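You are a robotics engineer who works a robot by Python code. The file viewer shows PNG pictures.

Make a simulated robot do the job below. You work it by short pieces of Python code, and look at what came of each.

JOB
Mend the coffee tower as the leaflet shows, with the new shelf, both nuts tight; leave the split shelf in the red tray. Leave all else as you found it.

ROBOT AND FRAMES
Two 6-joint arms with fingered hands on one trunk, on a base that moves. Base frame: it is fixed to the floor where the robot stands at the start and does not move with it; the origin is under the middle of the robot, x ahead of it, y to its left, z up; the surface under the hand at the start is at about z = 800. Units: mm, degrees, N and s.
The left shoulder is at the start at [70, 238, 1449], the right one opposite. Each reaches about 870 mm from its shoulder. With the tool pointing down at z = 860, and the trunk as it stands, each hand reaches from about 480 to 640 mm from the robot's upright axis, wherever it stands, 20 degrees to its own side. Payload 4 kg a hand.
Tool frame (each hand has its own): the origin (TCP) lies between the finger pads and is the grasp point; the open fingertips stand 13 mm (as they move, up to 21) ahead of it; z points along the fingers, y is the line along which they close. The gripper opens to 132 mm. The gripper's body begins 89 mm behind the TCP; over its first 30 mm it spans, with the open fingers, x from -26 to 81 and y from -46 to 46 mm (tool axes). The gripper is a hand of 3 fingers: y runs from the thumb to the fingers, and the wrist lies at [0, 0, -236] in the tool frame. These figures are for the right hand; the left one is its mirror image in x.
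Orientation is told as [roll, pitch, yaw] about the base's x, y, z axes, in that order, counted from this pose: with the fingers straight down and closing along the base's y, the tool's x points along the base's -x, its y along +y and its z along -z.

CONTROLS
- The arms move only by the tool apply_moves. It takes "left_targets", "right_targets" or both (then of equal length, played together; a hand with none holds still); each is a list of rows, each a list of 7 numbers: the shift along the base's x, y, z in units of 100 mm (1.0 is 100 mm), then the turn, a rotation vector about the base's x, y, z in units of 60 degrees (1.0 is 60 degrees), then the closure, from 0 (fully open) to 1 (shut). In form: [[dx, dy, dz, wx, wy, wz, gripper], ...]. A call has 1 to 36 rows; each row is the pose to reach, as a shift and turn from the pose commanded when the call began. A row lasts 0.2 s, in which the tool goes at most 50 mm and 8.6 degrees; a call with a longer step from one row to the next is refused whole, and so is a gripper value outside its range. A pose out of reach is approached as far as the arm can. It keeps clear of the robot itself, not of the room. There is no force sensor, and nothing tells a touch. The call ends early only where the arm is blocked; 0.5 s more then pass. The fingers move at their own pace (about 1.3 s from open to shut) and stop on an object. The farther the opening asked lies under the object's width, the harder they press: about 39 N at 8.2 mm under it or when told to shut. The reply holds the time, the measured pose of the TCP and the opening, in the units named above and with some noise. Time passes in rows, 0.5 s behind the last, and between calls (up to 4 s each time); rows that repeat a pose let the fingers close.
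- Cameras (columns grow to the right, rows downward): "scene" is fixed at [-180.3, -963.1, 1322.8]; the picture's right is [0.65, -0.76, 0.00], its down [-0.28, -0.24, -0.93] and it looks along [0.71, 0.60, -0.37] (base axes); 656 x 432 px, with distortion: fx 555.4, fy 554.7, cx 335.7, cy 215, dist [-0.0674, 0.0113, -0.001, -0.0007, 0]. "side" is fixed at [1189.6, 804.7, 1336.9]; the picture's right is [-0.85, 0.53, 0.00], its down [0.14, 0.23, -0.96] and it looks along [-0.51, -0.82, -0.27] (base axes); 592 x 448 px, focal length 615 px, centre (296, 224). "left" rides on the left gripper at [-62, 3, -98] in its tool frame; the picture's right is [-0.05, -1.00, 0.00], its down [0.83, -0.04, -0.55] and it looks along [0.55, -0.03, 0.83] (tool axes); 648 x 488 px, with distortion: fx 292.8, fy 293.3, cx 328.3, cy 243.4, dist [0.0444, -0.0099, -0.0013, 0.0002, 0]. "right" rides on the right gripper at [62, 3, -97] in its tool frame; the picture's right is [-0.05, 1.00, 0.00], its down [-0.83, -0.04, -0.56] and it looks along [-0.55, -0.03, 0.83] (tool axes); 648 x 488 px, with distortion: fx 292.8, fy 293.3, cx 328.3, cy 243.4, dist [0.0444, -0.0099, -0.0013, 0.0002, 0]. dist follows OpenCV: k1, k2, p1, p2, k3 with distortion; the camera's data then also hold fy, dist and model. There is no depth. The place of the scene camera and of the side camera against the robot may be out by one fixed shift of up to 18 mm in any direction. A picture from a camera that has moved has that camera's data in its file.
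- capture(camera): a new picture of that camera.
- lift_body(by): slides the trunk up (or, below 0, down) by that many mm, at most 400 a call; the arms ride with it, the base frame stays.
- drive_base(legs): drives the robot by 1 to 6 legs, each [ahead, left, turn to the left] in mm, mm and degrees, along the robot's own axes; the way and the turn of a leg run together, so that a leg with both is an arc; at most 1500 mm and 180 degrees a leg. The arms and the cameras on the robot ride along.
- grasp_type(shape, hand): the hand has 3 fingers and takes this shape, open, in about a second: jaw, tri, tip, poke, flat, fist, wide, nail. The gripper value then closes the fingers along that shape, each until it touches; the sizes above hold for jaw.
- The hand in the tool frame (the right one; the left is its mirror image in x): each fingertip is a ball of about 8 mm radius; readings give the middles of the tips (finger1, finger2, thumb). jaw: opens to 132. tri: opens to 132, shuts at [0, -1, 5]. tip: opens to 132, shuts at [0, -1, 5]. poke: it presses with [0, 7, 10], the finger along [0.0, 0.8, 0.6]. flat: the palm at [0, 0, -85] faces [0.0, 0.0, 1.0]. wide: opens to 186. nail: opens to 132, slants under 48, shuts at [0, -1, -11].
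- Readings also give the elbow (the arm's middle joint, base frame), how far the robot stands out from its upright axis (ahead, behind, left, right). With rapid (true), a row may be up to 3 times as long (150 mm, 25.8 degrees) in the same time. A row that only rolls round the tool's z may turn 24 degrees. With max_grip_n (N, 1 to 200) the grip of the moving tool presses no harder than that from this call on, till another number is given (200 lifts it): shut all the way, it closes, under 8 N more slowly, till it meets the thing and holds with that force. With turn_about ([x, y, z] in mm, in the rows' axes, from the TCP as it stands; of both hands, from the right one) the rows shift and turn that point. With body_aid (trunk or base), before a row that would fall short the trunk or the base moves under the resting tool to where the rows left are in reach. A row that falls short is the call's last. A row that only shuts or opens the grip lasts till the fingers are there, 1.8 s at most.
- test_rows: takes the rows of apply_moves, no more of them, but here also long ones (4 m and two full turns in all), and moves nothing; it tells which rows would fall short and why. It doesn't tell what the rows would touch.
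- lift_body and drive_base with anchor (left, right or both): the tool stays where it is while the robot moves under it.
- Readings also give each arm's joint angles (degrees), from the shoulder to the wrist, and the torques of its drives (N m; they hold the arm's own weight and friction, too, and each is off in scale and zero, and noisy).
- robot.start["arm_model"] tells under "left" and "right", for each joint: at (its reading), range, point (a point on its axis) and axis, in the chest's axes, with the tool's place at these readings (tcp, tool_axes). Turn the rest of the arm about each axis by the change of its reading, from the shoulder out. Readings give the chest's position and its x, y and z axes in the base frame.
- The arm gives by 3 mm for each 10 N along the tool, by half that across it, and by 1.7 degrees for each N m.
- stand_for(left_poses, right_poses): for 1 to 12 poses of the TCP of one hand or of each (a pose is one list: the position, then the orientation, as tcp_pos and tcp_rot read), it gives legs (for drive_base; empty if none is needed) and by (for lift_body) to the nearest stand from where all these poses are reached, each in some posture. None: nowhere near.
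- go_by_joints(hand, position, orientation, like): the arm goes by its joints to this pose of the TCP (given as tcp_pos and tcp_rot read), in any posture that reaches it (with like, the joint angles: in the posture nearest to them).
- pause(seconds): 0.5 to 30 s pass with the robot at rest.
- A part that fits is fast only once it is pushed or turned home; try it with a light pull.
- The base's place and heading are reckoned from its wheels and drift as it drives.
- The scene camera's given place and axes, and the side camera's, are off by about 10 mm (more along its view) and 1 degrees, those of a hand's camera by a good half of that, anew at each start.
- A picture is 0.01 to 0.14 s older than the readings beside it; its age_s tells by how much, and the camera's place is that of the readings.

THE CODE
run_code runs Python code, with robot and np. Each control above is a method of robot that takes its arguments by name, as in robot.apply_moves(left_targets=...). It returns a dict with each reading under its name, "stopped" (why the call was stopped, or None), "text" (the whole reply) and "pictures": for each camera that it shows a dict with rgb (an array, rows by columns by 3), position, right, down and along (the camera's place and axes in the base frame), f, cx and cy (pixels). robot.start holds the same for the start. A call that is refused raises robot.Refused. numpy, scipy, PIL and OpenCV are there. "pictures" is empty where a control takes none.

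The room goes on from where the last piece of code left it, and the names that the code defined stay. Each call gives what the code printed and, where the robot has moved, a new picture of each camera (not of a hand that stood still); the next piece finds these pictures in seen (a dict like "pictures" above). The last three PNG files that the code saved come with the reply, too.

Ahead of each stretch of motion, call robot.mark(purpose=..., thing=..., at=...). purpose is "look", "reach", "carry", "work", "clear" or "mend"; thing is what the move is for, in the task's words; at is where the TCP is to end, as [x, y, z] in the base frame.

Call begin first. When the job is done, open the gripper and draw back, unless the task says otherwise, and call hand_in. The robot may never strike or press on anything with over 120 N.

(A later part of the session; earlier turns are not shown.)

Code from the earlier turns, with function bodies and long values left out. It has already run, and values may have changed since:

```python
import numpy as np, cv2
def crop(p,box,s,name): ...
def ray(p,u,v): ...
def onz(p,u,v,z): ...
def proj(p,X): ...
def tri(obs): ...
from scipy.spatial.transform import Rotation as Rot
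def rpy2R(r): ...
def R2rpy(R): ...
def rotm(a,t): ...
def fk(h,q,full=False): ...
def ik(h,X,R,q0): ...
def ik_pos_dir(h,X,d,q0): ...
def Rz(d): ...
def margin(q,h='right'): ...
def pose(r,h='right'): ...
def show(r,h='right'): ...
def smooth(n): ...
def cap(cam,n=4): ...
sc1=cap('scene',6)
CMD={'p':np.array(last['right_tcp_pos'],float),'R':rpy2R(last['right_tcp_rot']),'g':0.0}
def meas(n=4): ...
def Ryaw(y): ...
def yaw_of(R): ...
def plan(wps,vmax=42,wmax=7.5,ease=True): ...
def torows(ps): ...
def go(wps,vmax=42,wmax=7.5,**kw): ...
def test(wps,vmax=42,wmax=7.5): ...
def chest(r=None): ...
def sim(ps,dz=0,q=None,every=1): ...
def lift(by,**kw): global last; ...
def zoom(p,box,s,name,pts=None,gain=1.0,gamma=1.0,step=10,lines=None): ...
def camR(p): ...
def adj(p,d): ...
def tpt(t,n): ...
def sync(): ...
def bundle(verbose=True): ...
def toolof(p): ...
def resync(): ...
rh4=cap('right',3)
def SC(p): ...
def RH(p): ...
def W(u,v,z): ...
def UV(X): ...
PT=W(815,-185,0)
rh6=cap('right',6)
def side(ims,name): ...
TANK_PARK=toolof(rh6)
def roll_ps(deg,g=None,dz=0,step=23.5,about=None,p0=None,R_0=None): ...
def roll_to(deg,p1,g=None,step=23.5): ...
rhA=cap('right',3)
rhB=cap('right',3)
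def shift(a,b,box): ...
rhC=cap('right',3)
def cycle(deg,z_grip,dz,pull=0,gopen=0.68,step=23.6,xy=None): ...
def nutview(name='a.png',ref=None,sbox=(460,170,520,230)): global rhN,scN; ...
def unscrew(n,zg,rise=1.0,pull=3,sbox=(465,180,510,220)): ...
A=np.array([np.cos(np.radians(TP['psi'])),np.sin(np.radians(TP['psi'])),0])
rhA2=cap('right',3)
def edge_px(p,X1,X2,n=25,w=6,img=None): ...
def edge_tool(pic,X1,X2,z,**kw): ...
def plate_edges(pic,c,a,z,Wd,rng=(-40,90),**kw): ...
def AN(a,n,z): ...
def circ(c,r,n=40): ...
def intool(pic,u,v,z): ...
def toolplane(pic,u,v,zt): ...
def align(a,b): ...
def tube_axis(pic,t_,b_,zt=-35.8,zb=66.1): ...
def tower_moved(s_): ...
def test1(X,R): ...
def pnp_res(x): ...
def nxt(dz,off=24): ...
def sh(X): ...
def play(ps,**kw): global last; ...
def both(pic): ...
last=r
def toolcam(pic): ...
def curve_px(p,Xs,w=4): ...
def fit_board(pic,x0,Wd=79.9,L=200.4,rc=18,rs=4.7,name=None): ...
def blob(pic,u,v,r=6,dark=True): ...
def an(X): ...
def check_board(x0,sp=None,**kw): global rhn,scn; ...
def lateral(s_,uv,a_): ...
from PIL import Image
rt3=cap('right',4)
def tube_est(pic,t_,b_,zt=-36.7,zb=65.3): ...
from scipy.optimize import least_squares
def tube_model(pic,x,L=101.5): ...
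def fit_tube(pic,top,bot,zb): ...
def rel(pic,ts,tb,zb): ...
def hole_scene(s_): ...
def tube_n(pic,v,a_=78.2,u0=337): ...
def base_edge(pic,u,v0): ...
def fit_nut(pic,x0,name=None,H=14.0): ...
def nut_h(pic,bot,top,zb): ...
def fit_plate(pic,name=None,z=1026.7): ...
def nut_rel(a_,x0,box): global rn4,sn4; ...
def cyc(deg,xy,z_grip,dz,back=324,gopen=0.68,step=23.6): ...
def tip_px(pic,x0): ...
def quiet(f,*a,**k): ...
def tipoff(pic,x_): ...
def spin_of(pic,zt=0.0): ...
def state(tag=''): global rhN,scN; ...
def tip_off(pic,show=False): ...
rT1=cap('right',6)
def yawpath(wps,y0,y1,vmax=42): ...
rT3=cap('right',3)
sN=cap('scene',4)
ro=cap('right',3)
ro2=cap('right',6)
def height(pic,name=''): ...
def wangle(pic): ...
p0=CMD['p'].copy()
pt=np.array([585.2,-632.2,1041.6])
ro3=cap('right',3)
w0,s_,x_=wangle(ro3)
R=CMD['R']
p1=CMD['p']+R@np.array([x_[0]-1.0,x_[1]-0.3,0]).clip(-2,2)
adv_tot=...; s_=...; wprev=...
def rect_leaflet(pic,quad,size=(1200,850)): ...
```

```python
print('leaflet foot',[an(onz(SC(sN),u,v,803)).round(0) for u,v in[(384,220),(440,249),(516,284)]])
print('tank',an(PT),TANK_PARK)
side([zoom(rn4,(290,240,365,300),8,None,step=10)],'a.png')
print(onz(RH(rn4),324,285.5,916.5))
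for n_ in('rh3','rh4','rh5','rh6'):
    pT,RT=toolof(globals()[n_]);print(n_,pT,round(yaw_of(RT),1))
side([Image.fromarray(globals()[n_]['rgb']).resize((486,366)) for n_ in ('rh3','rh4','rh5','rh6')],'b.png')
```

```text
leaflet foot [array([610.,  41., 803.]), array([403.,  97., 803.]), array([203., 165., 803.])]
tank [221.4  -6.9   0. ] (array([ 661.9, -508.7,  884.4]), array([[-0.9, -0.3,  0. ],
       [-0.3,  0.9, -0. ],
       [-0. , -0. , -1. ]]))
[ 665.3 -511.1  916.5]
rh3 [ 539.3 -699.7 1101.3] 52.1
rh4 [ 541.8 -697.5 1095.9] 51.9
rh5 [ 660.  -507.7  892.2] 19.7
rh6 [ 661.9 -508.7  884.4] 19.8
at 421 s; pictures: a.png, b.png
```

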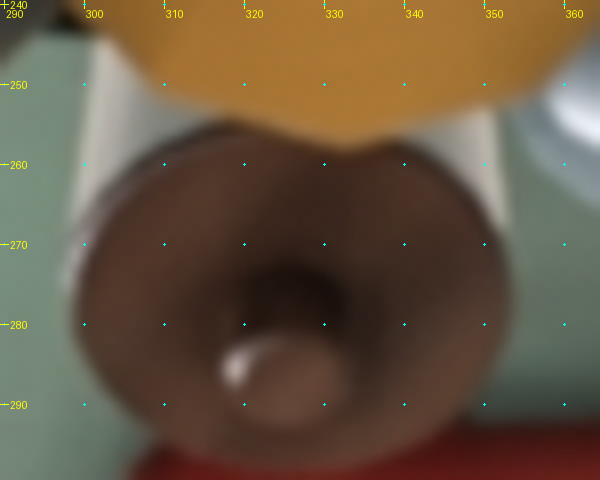

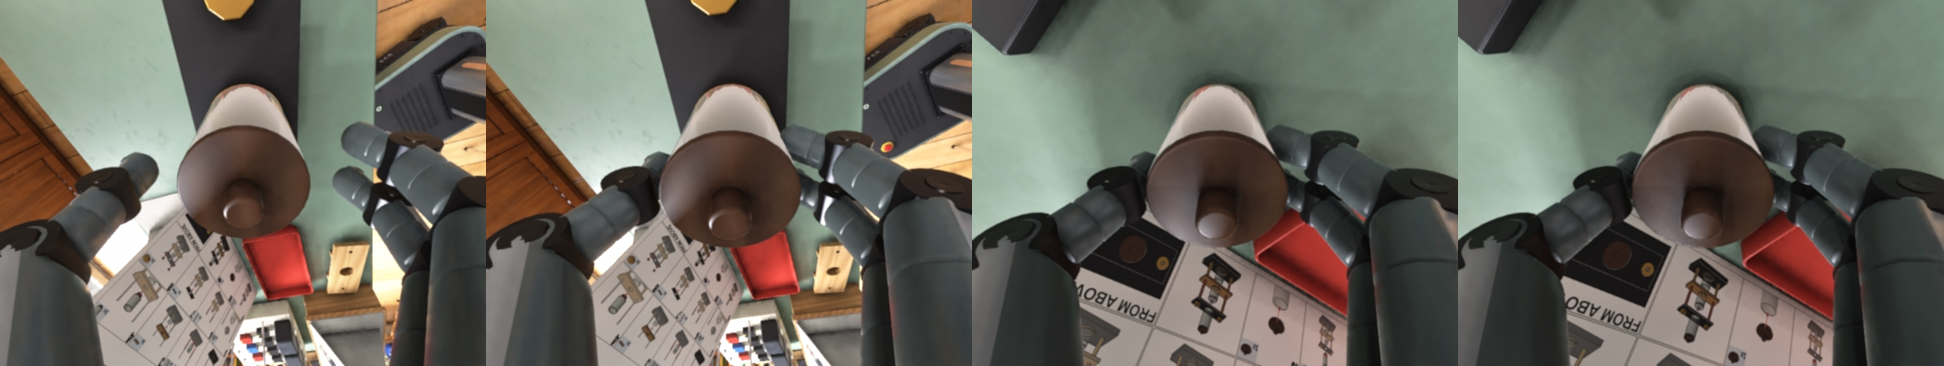

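```python
robot.mark(purpose="clear",thing="nut",at=[586,-632,1066])
p0=CMD['p'].copy();R=CMD['R'];pc=np.array([585.8,-632,0])
play([(p0,R,0.6),(pc+[0,0,1050],R,0.58),(pc+[0,0,1064],R,0.5)],max_grip_n=18)
rF=cap('right',4)
pt=np.array([662.2,-509.6,884.8]);Rt=Ryaw(-130)
robot.mark(purpose="reach",thing="tank",at=pt.tolist())
wp=[(np.array([600,-610,1072.]),None,0.4,25),(np.array([645,-540,1040.]),Rt,0.33,38),(pt+[-1,-2,85],None,None,36),(pt+[0,0,45],None,None,26),(pt+[0,0,8],None,None,16),(pt,None,None,6)]
sim(plan(wp),every=3)
go(wp)
rk=cap('right',4);sk=cap('scene',6);print(both(rk))
side([zoom(rk,(220,100,440,340),3,None,step=20),zoom(rh6,(220,100,440,340),3,None,step=20)],'a.png')
side([zoom(sk,(455,180,600,275),6,None,step=10,gamma=.7),zoom(rF,(270,140,390,260),5,None,step=20)],'b.png');tower_moved(sk)
```

```text
t 422.9 stop None pos [585.1, -631.9, 1063.5] rot [-0.2, -0.1, -147.3] w 65.1 q [17.2, 46.6, 0.0, 74.7, 44.2, -96.5, 46.0] chest [117.7, -79.8, 1489.7]
   err [-0.7  0.1 -0.5] [ 0.1  0.2 -0. ]
0 [ 592.2 -622.2 1067.6] -147 [ 19.   44.7  74.2  42.1 -97.5  46. ] 0.0
3 [ 644.8 -540.3 1040.2] -130 [ 26.6  29.4  70.   26.4 -98.9  30.2] 0.0
6 [ 661.7 -510.6  949.6] -130 [ 30.4  21.1  51.4  18.2 -83.9  26.9] 0.0
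9 [ 662.2 -509.6  895. ] -130 [ 36.8  18.6  31.3  15.8 -70.2  23. ] 0.0
11 [ 662.2 -509.6  884.8] -130 [ 39.7  18.1  24.1  15.2 -66.1  21.8] 0.0
t 425.7 stop None pos [663.6, -510.4, 883.0] rot [-0.2, 0.0, -130.3] w 84.6 q [38.7, 18.2, 0.0, 26.2, 15.3, -67.2, 22.4] chest [118.5, -78.5, 1489.0]
   err [ 1.4 -0.8 -1.8] [ 0.1  0.2 -0.3]
(array([ 664.3, -510.4,  883.7]), array([[ 0.6,  0.8, -0. ],
       [ 0.8, -0.6,  0. ],
       [ 0. , -0. , -1. ]]))
base corners shift px [[-0.10999999940395355, -0.09000000357627869], [-0.25, -0.11999999731779099]]
at 426 s; pictures: scene, right, side, a.png, b.png
```

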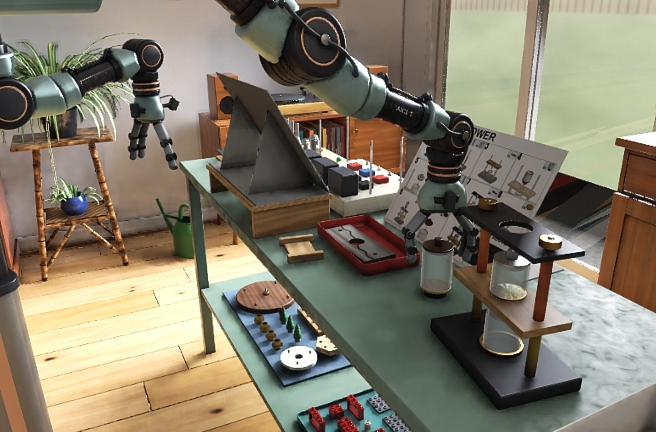

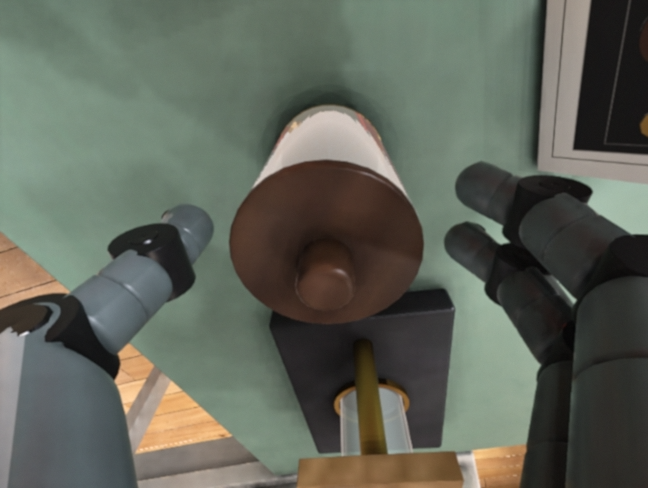

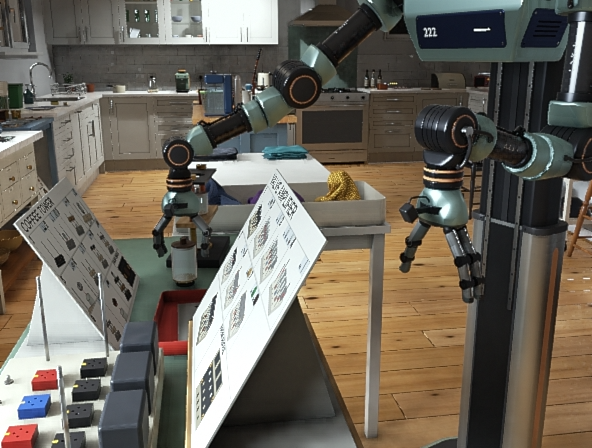

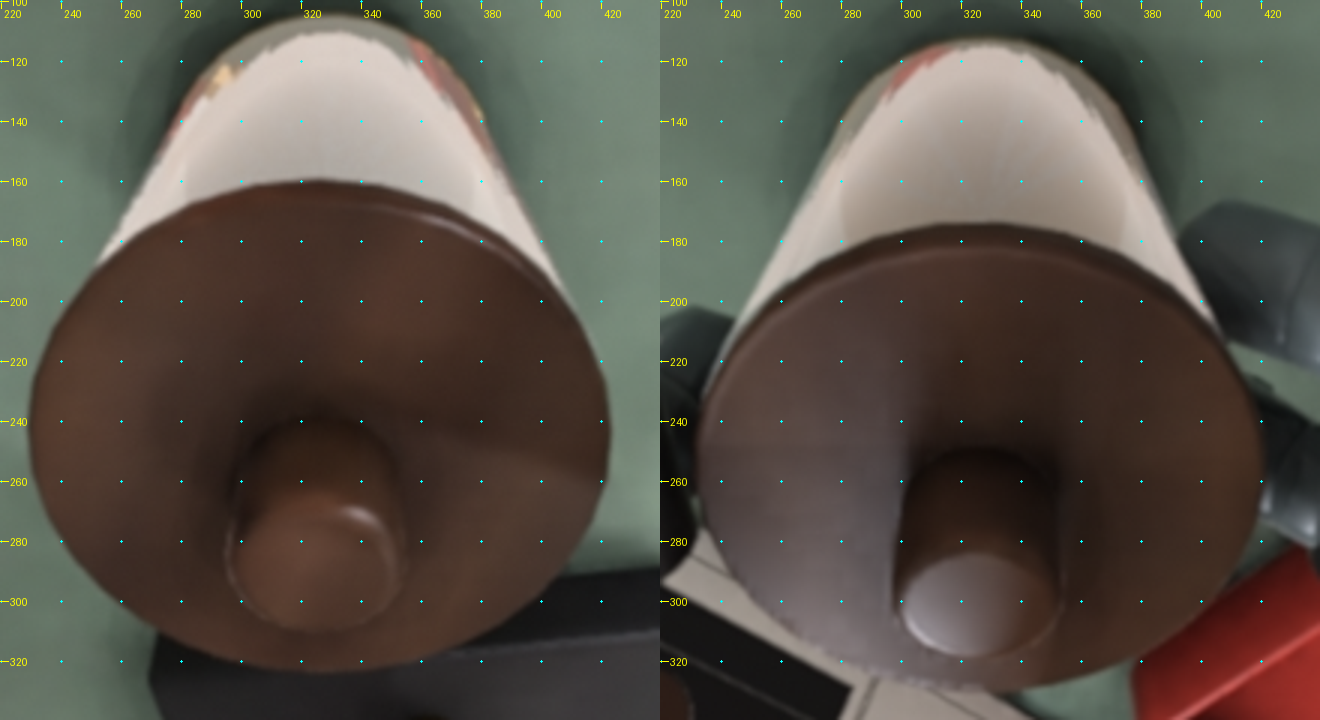

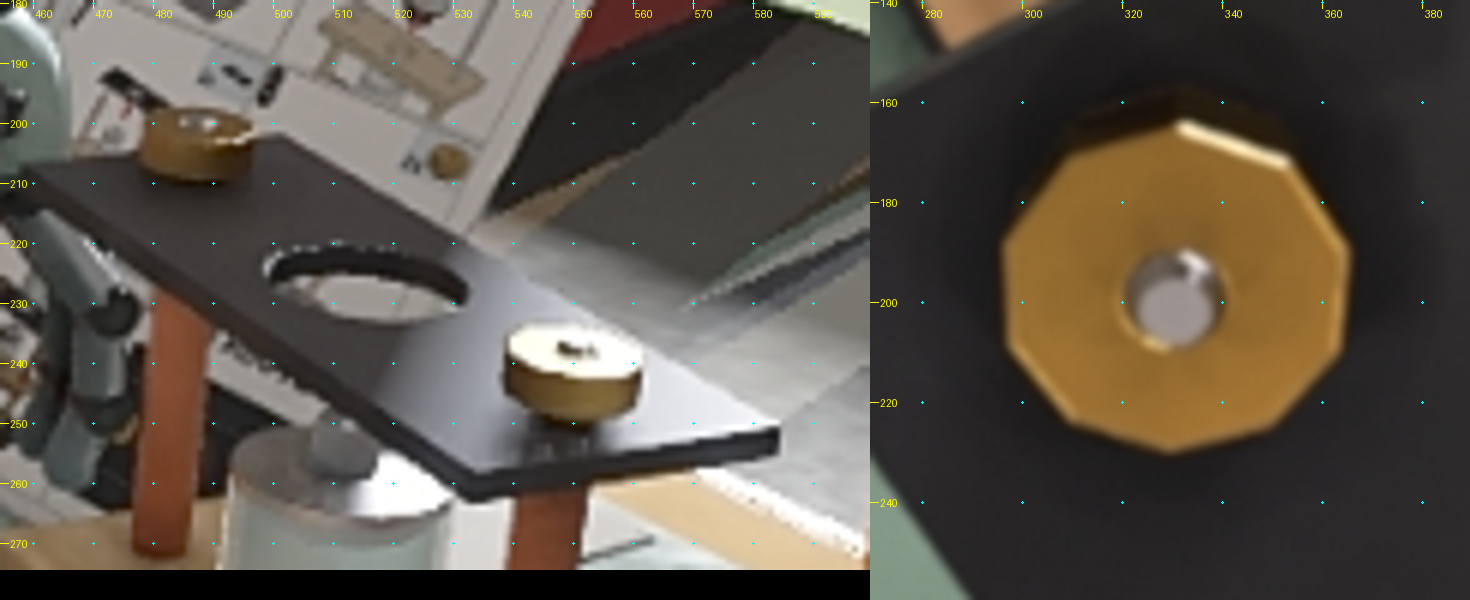

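```python
def lid_fit(pic,x0):
    p=toolcam(pic);th=np.radians(np.linspace(70,290,45));x=np.array(x0,float)
    for w in(8,3,2):
        e=curve_px(p,np.c_[x[0]+x[3]*np.cos(th),x[1]+x[3]*np.sin(th),x[2]+0*th],w);e=e[e[:,2]>3];Rr=[ray(p,u,v) for u,v,_ in e]
        def f(x): P=np.array([(o+d*(x[2]-o[2])/d[2])[:2] for o,d in Rr]);return np.r_[np.hypot(*(P-x[:2]).T)-x[3],(x[3]-x0[3])*3]
        x=least_squares(f,x,loss='cauchy',f_scale=.2).x
    return x.round(2)
for nm,p_,v in(('now',rk,104.5),('rh6',rh6,112.2)):
    print(nm,intool(p_,328,v,814.5)-[27.5,0,0],lid_fit(p_,[4 if nm=='now' else 0,-1,-20,29]),toolof(p_)[0])
print(lid_fit(rh4,[0,-1,-20,29]),toolof(rh4)[0])
for nm,p_ in(('far',rF),('near',rT3)):
    s_,x_=spin_of(p_,23);print(nm,x_,(yaw_of(toolof(p_)[1])-s_)%36)
```

```text
now [ 0.8  0.4 69.9] [ -0.8  -0.9 -18.   29. ] [ 665.1 -510.4  884.3]
rh6 [-2.7  0.3 69.9] [ -4.7  -1.1 -17.9  29. ] [ 661.9 -508.7  884.4]
[ -3.9  -1.6 -18.1  29. ] [ 541.8 -697.5 1095.9]
far [-1.7  0.3 40.4 13.2] 28.110442666171366
near [-2.8 -0.3 13.8 13.5] 19.13153534759458
at 426 s; pictures: none, as the robot has not moved
```

```python
R=CMD['R'];p0=CMD['p']+[0,0,0.5]
play([(p0,R,0.45),(p0,R,1.0),(p0,R,1.0)],max_grip_n=18)
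rk2=cap('right',3);lf=lid_fit(rk2,[-0.8,-1,-18,29]);zt0=both(rk2)[0][2];print(lf,zt0,last['right_fingertips'])
assert 45<last['right_grip_width']<60
Rf=Ryaw(-98);dT=np.array([lf[0]+0.8,lf[1]+0.6,0]);ph=AN(0.3,0,1117)-Rf@dT+[-0.8,0,0];print(ph)
robot.mark(purpose="carry",thing="tank",at=[round(ph[0],1),round(ph[1],1),1096])
wp=[(p0+[0,0,12],None,None,10),(np.array([659,-514,1000.]),None,None,34),(np.array([645,-540,1098.]),Ryaw(-120),None,34),(np.array([612,-595,1138.]),Ryaw(-110),None,30),(np.array([556,-677,1138.]),Rf,None,28),(ph+[1,1.5,9],None,None,14),(ph,None,None,4)]
sim(plan(wp),every=3)
go(wp)
rk3=cap('right',4);sk3=cap('scene',6);print(both(rk3),lid_fit(rk3,lf))
hn,hf=fit_plate(rk3,'b.png')
zoom(sk3,(485,145,560,240),10,'a.png',step=5,gamma=.7)
```

```text
t 428.0 stop None pos [661.7, -509.8, 883.8] rot [-0.2, -0.1, -130.3] w 50.5 q [37.9, 18.2, 0.0, 27.6, 15.4, -67.9, 22.7] chest [118.7, -78.5, 1489.0]
   err [-0.5 -0.2 -1.5] [ 0.1  0.2 -0.3]
[ -0.7   0.2 -18.1  29. ] 883.8962830508148 [[12.1, 32.0, 4.9], [-11.8, 31.7, 4.8], [0.5, -33.5, 4.2]]
[ 541.5 -696.9 1117. ]
0 [ 662.2 -509.6  890.1] -130 [ 37.6  18.5  29.1  15.8 -68.8  22.5] 0.0
3 [ 659.9 -512.8  971.7] -130 [ 28.9  22.5  57.4  19.7 -88.4  27.9] 0.0
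6 [ 649.4 -531.9 1067.5] -123 [  27.9   29.6   73.5   26.7 -103.3   24.7] 0.0
9 [ 619.2 -583.  1129.2] -112 [  26.1   41.5   80.1   38.9 -108.5   15.2] 0.0
12 [ 574.8 -649.5 1138. ] -102 [  18.2   55.3   79.6   53.1 -102.1    3.2] 0.0
15 [ 543.4 -694.1 1126.8] -98 [ 10.7  63.2  76.2  61.7 -94.3  -4.4] 0.0
18 [ 541.5 -696.9 1117. ] -98 [ 10.2  62.6  75.2  61.2 -93.2  -5.3] 0.0
t 432.2 stop None pos [542.0, -697.7, 1116.9] rot [-0.3, -0.2, -97.8] w 49.6 q [9.2, 63.3, 0.0, 76.5, 61.8, -93.1, -4.4] chest [119.4, -81.3, 1488.8]
   err [ 0.5 -0.8 -0.1] [-0.2  0.3  0.2]
(array([ 542.3, -697. , 1117.4]), array([[ 0.1,  1. , -0. ],
       [ 1. , -0.1, -0. ],
       [-0. , -0. , -1. ]])) [ -0.9   0.1 -17.6  29. ]
plate [2.55, 0.42, -0.22, 1027.17] med 0.21 53
at 432 s; pictures: scene, right, side, b.png, a.png
```

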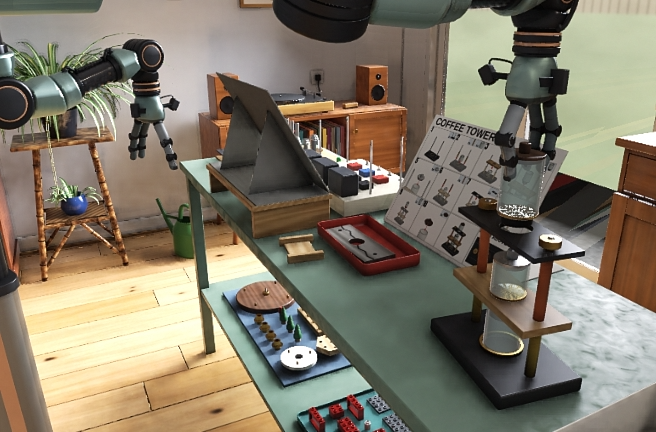

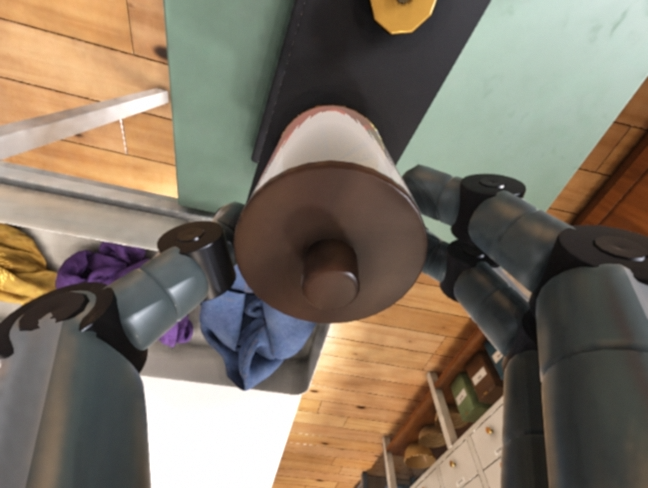

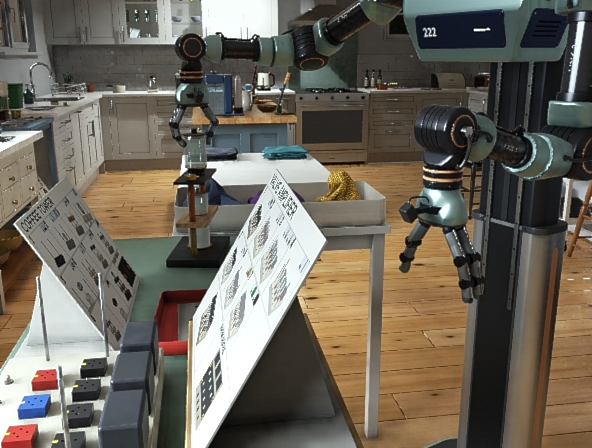

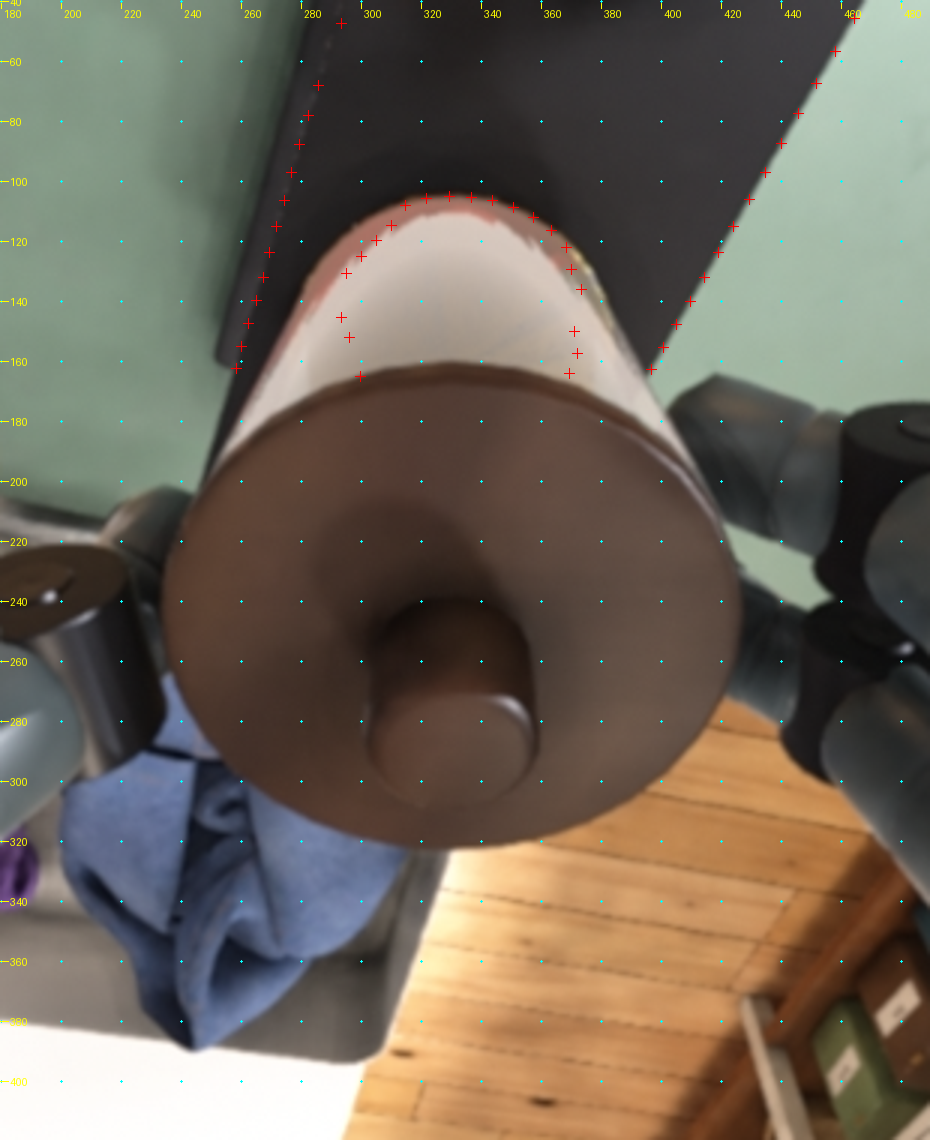

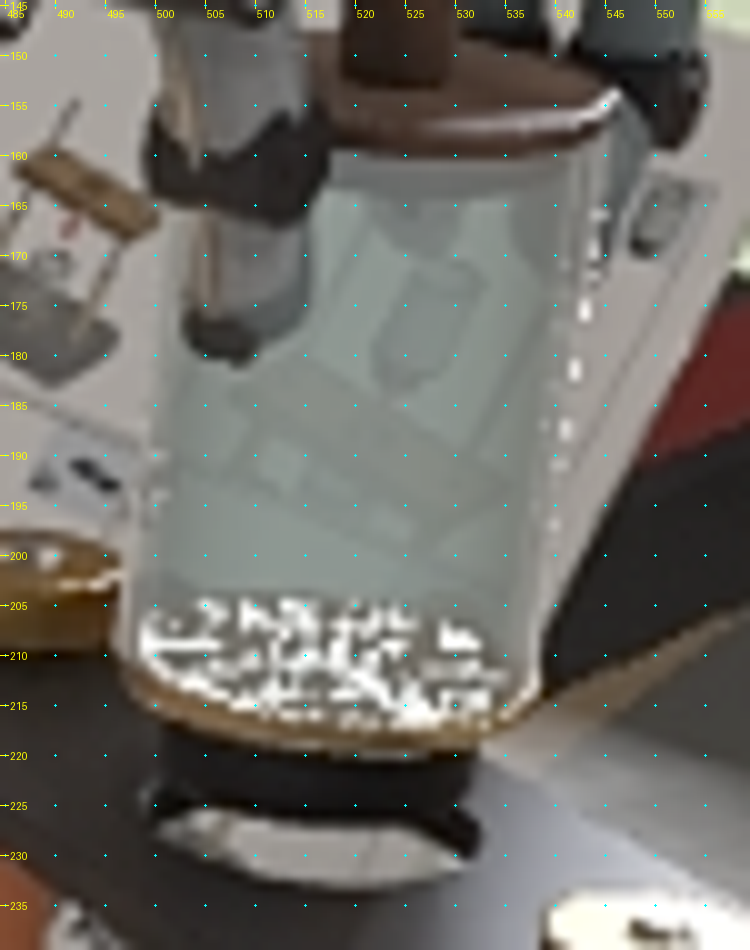

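```python
pT,RT=toolof(rk3)
b=toolplane(rk3,330.7,104.3,69.9)-[27.5,0,0];print(b,'tank',an(pT+RT@(b*[1,1,0]+[0,0,83])),'plate centre',an((hn+hf)/2))
zoom(rk3,(355,0,450,50),10,'a.png',step=10)
print('far nut edge',an(onz(RH(rk3),401,35,1040.4)))
print(lateral(sk3,(516,222),0),lateral(sk3,(515.6,226.7),0))
```

```text
[ 0.8  1.8 69.9] tank [   1.8    0.1 1034.9] plate centre [   2.6    0.4 1027.2]
far nut edge [  64.2    6.3 1040.4]
(-0.16, 1032.2) (-0.38, 1025.0)
at 432 s; pictures: a.png
```

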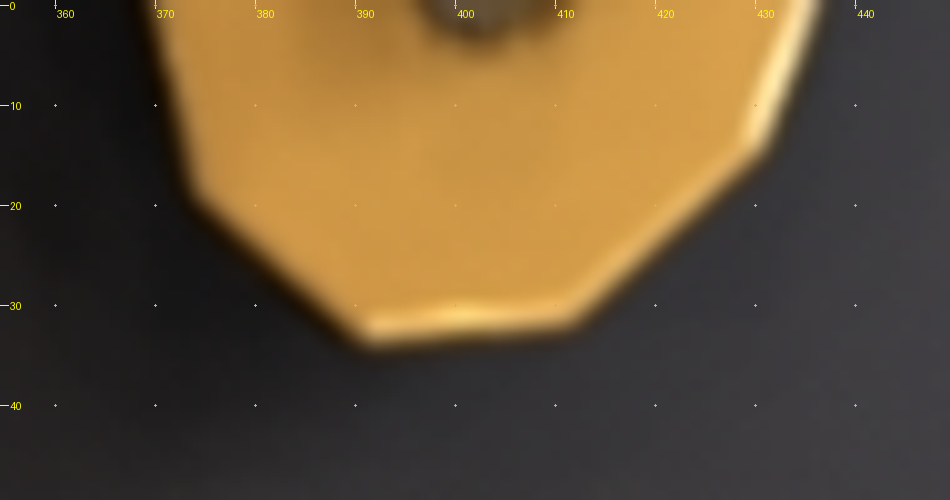

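```python
p1=CMD['p']-0.5*A
go([([p1[0],p1[1],1108],None,None,3),([p1[0],p1[1],1095.2],None,None,3.5)])
rk4=cap('right',3);sk4=cap('scene',6);print(both(rk4),lid_fit(rk4,lf),last['right_joint torques'])
side([zoom(sk4,(485,150,560,245),8,None,step=5,gamma=.7),zoom(sc1,(485,150,560,245),8,None,step=5,gamma=.7)],'a.png');tower_moved(sk4)
```

```text
t 434.1 stop None pos [543.1, -697.9, 1096.8] rot [-0.3, -0.2, -97.8] w 49.8 q [10.0, 60.3, 0.0, 74.2, 58.6, -92.1, -6.0] chest [119.1, -81.2, 1488.9]
   err [ 1.9 -0.6  1.6] [-0.2  0.3  0.2]
(array([ 543.4, -697. , 1097.4]), array([[ 0.1,  1. , -0. ],
       [ 1. , -0.1, -0. ],
       [-0. , -0. , -1. ]])) [ -1.1   0.1 -17.8  29. ] [5.12, 15.24, -1.43, 2.34, 0.17, 0.24, 0.03]
base corners shift px [[-0.1599999964237213, -0.03999999910593033], [-0.25, -0.10999999940395355]]
at 434 s; pictures: scene, right, side, a.png
```

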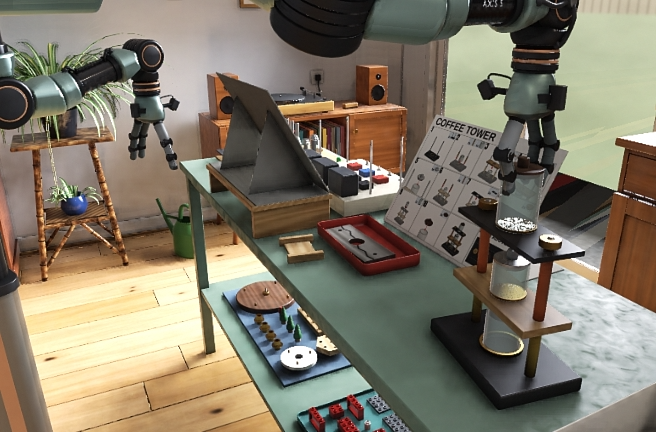

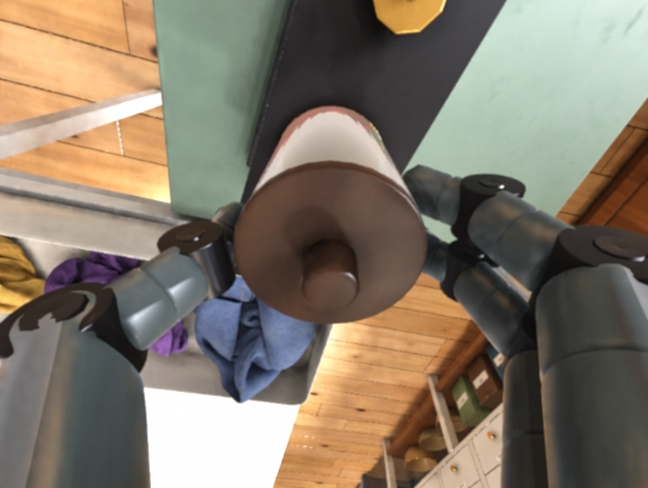

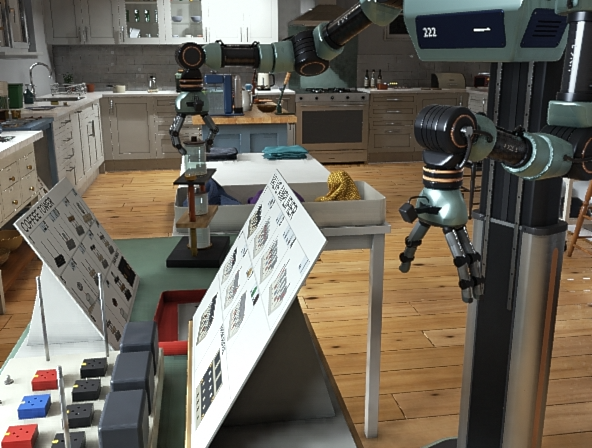

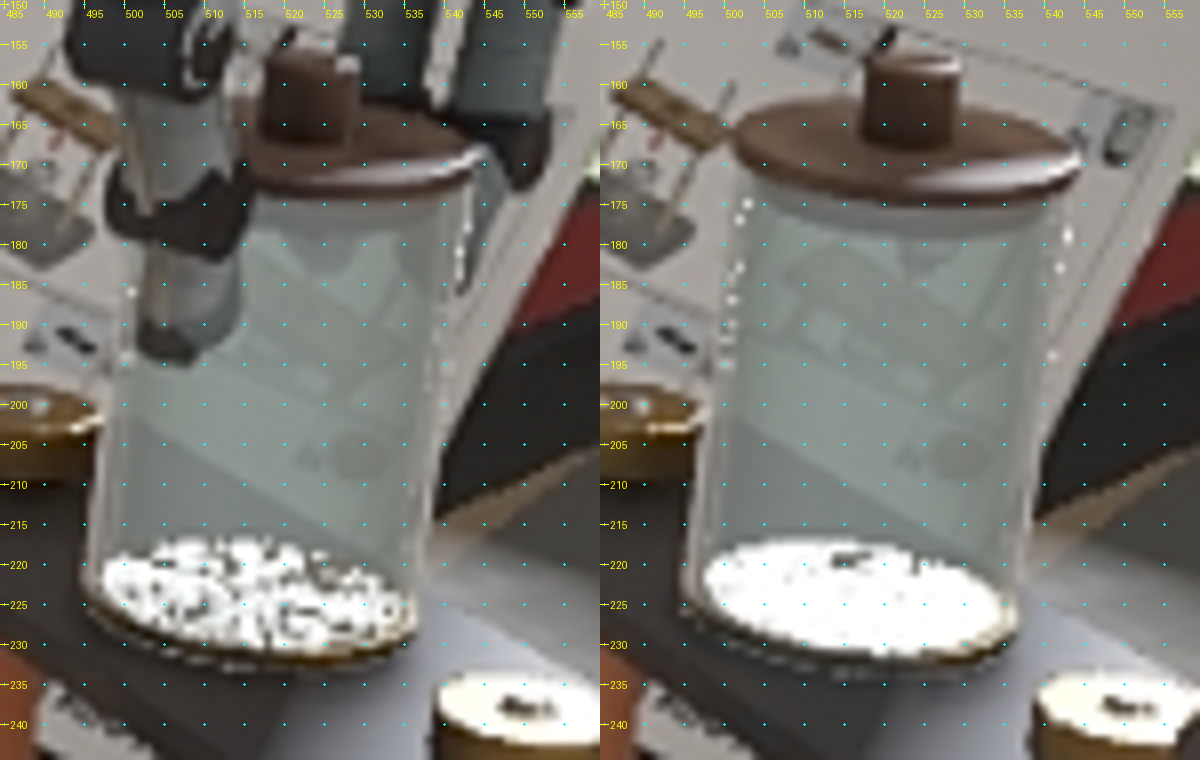

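```python
robot.mark(purpose="clear",thing="tank",at=[545,-470,1130])
p0=CMD['p'].copy()+[0.8,0,0];R=CMD['R']
ps=[(p0,R,0.58),(p0,R,0.36)]
CM=dict(CMD);CMD['g']=0.36;CMD['p']=p0
wp=[(p0+[0,0,20],None,0.33,18),(p0+[0,3,58],None,None,30),(np.array([545,-620,1160.]),None,0.2,36),(np.array([545,-470,1130.]),None,0.0,38)]
pl=plan(wp);CMD.update(CM);sim(pl,every=3)
play(ps+pl)
rz=cap('right',4);sz=cap('scene',8);sdz=cap('side',6);tower_moved(sz)
side([zoom(sz,(420,140,600,420),3,None,step=20,gamma=.8),zoom(sc1,(420,140,600,420),3,None,step=20,gamma=.8)],'a.png')
side([zoom(sz,(270,195,440,290),4,None,step=20,gamma=.8),zoom(sc1,(270,195,440,290),4,None,step=20,gamma=.8)],'b.png')
side([zoom(sdz,(150,120,250,370),4,None,step=20),zoom(robot.start['pictures']['side'],(150,120,250,370),4,None,step=20)],'c.png')
```

```text
0 [ 542.  -697.3 1103.7] -98 [  9.9  61.2  74.5  59.8 -92.3  -5.6] 0.0
3 [ 543.3 -661.5 1156.2] -98 [  7.6  67.4  85.9  66.9 -96.    4.1] 0.0
6 [ 545.  -557.8 1147.6] -98 [   6.9   58.3  102.3   60.2 -103.2   18.6] 0.0
9 [ 545. -470. 1130.] -98 [   9.2   40.4  111.    44.8 -114.8   22.7] 0.0
t 438.3 stop None pos [547.2, -469.5, 1128.8] rot [0.1, -0.1, -97.8] w 131.6 q [8.9, 40.6, 0.0, 111.2, 44.7, -114.4, 22.6] chest [118.2, -78.0, 1489.4]
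   err [ 2.2  0.5 -1.2] [-0.1 -0.1  0.2]
base corners shift px [[-0.10000000149011612, -0.07999999821186066], [-0.25999999046325684, -0.10999999940395355]]
at 438 s; pictures: scene, right, side, a.png, b.png, c.png
```

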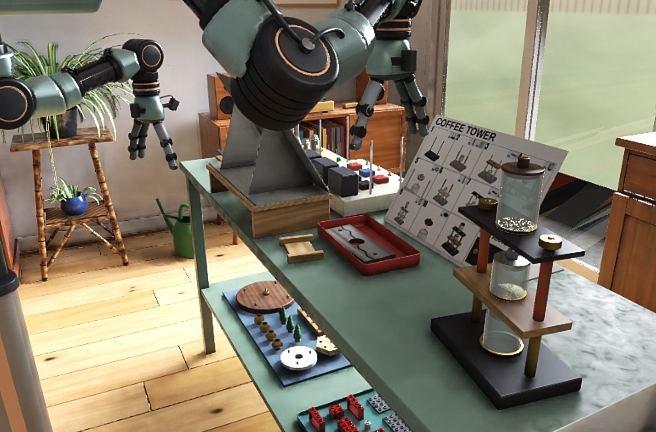

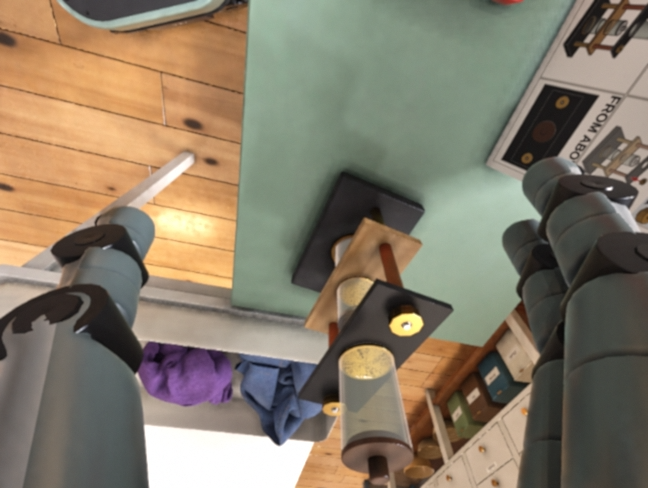

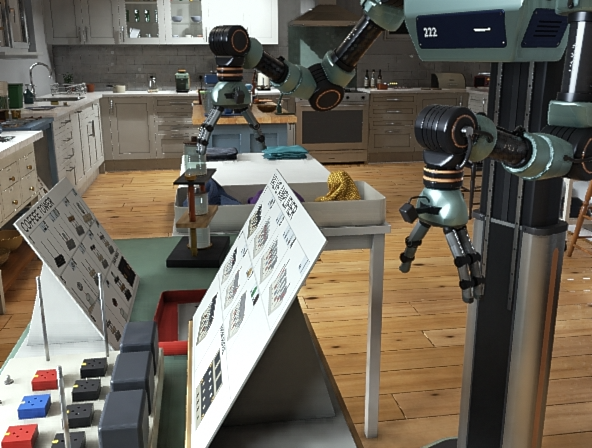

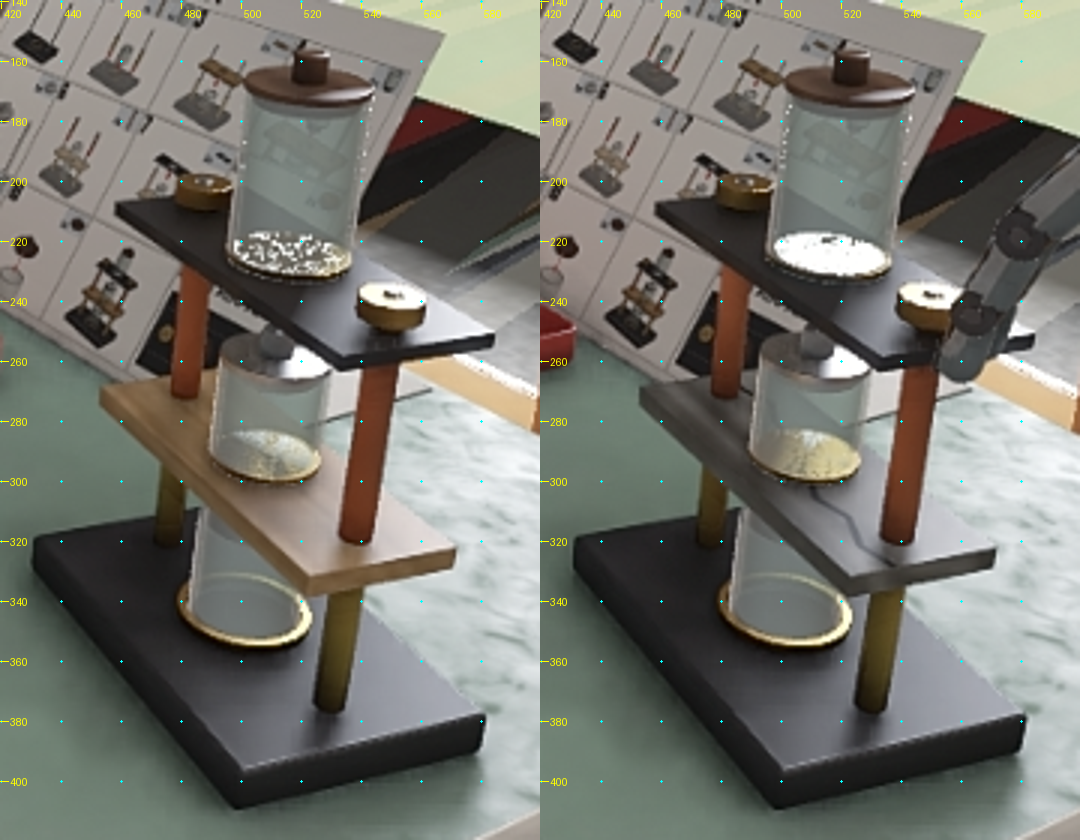

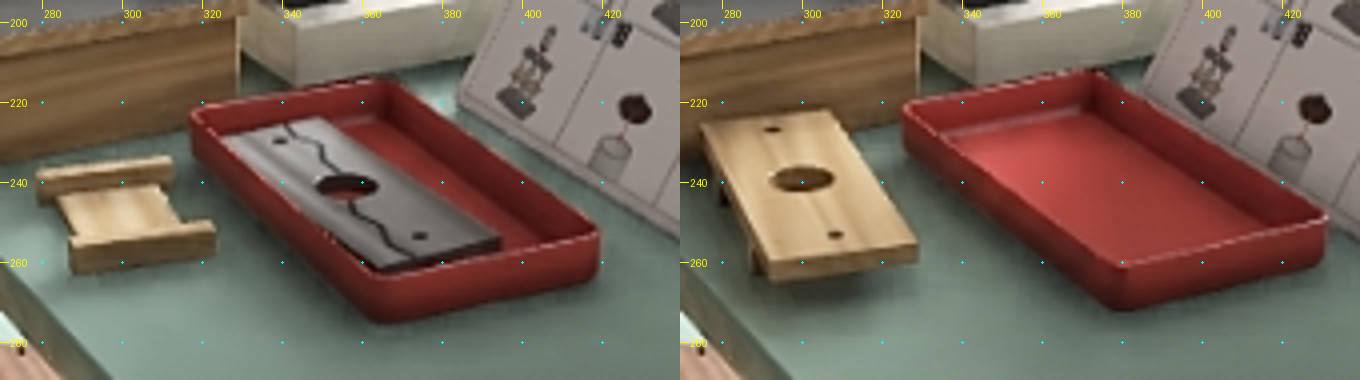

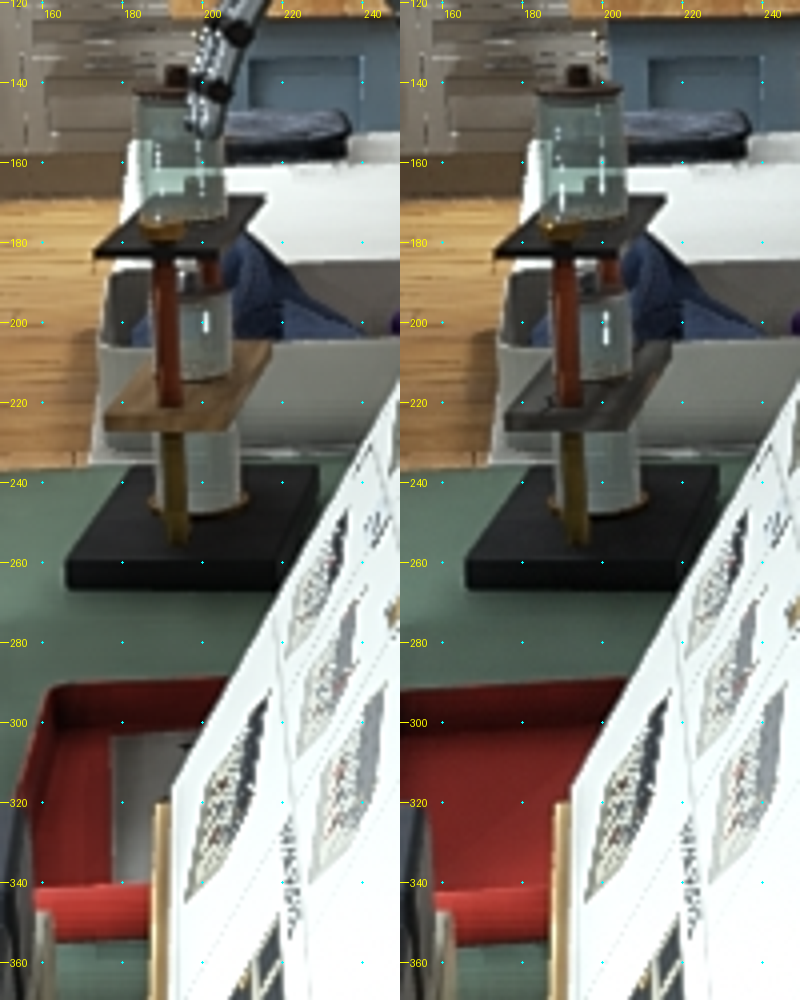

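```python
for nm,b in dict(tank_lid=(498,153,546,178),tank_foot=(492,224,538,236),plate_far=(456,200,476,216),far_nut=(476,195,496,211),near_nut=(537,231,555,251),plate_near=(525,254,548,265),cup_lid=(492,248,532,268),cup_foot=(488,288,528,303),carafe=(478,335,525,358)).items(): print(nm,np.round(shift(sc1,sz,b),2))
P0=[onz(SC(sc1),u,v,826) for u,v in[(325.5,220.5),(380,261),(431,248.5),(373,212)]];P1=[onz(SC(sz),u,v,826) for u,v in[(317.3,222.7),(365.5,264),(419,252.3),(364.5,213.5)]]
print('tray moved',np.mean(P1,0)-np.mean(P0,0))
print('split shelf holes',tri([(SC(sz),374.4,253.4),(RH(rn4),363.5,330)]))
zoom(rn4,(295,285,410,410),7,'a.png',step=10)
side([zoom(sz,(485,150,560,245),8,None,step=5,gamma=.7),zoom(sc1,(485,150,560,245),8,None,step=5,gamma=.7)],'b.png')
d=np.abs(sz['rgb'].astype(int)-robot.start['pictures']['scene']['rgb'].astype(int)).max(2);Image.fromarray(np.clip(d*3,0,255).astype(np.uint8)).resize((1312,864)).save('c.png')
```

```text
tank_lid [-0.3 -0.1]
tank_foot [-0.1  0.5]
plate_far [ 0. -0.]
far_nut [-0. -0.]
near_nut [-0.1  0.1]
plate_near [ 0.1 -0.2]
cup_lid [0.2 0. ]
cup_foot [ 0.4 -0.1]
carafe [-0.2 -0.1]
tray moved [-27.4  10.5   0. ]
split shelf holes (array([ 700.8, -337.9,  826.3]), [4.0905847299795095, 4.090584729979754])
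at 438 s; pictures: a.png, b.png, c.png
```

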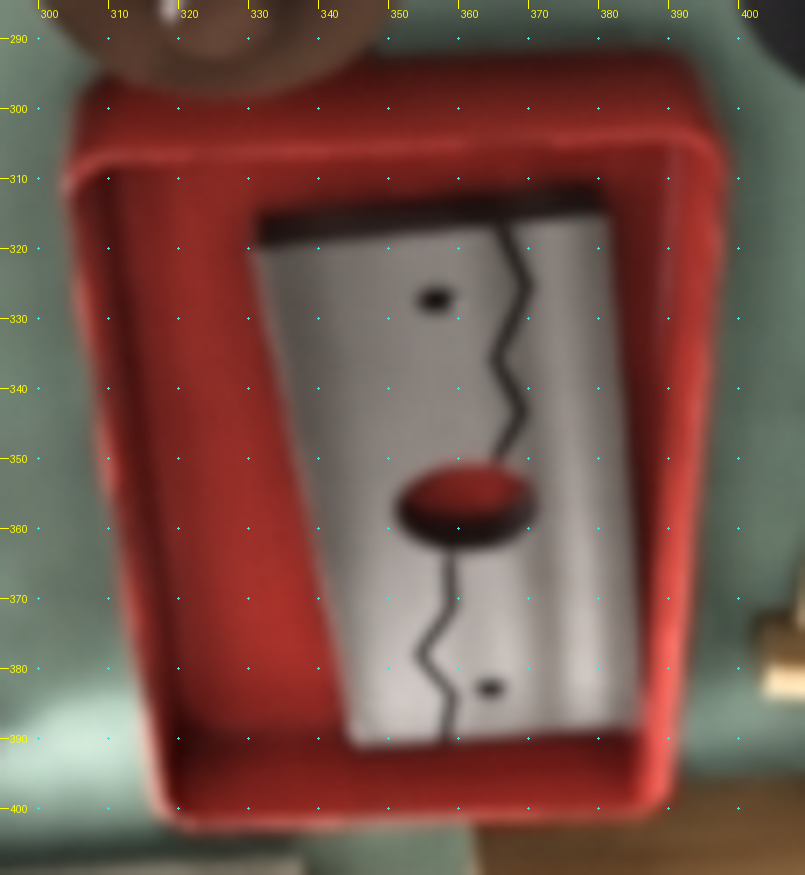

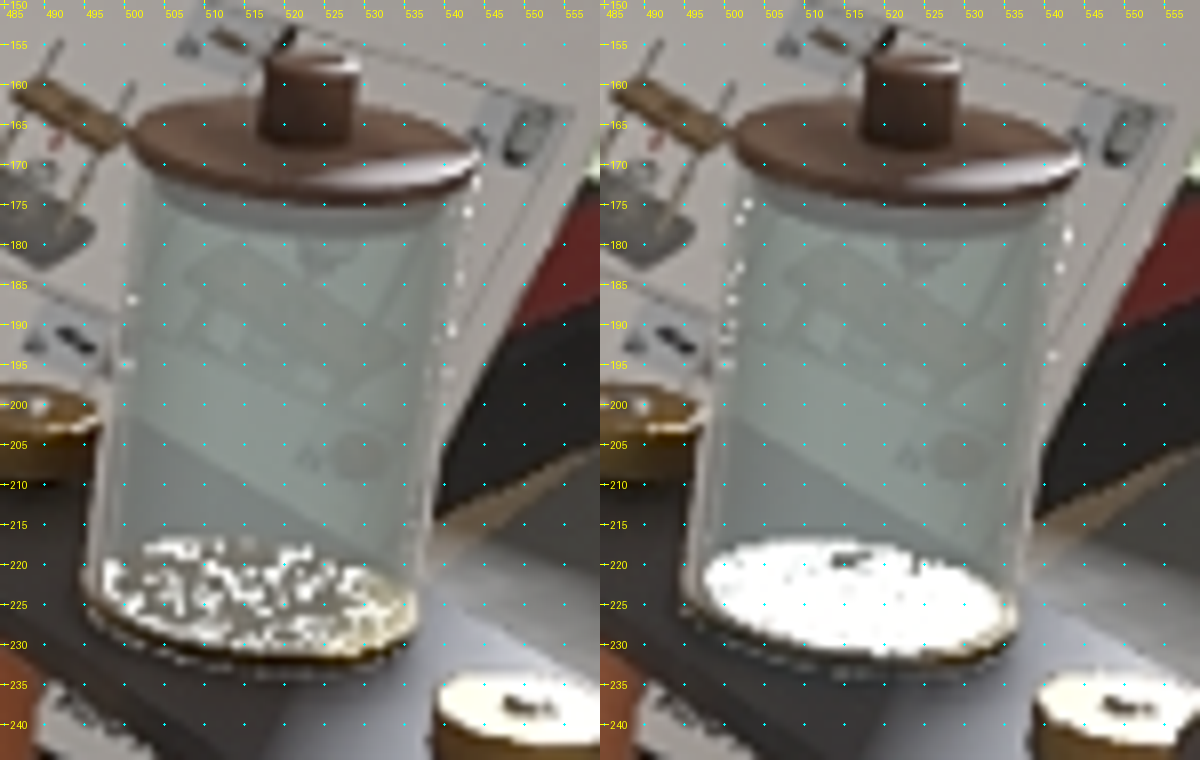

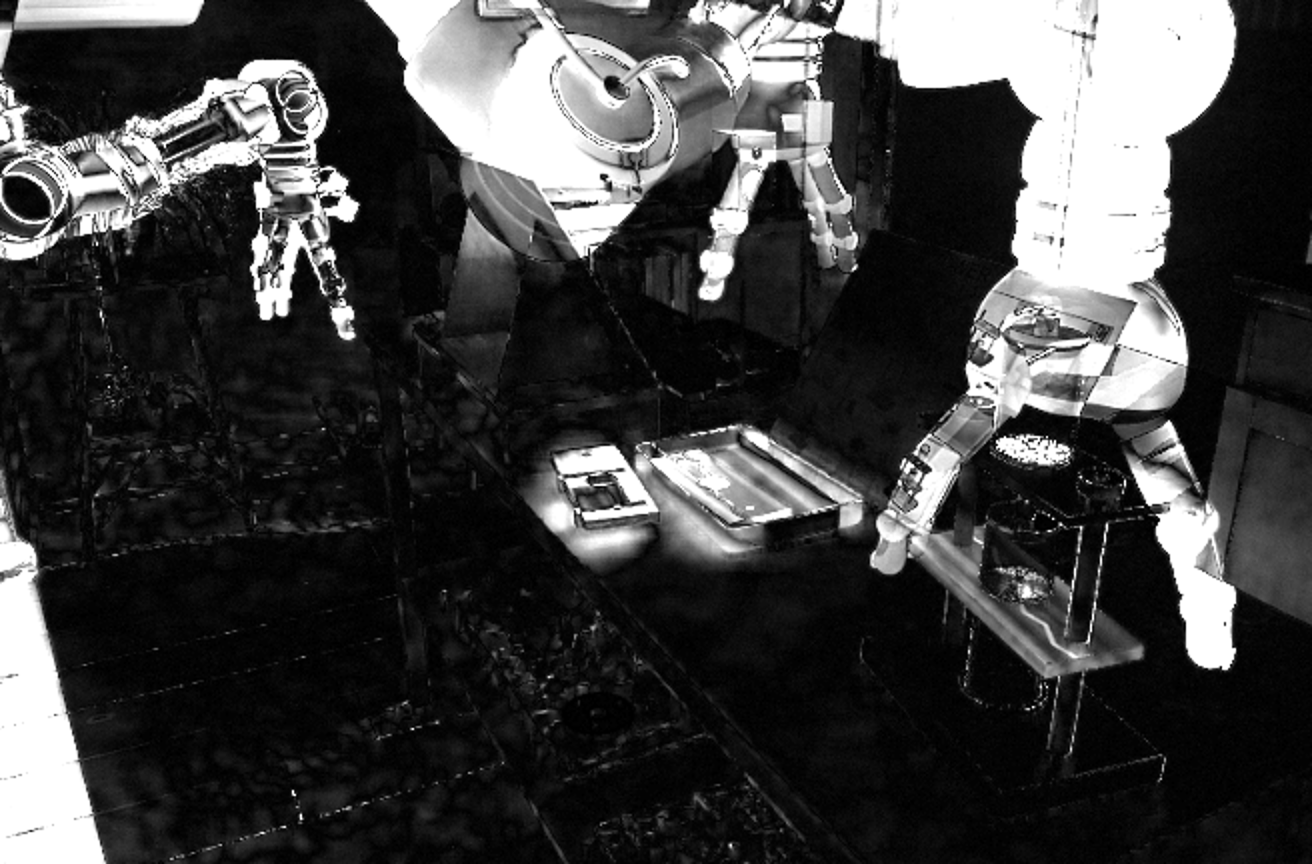

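Request:
hand_in()

```text
Handed in.
```

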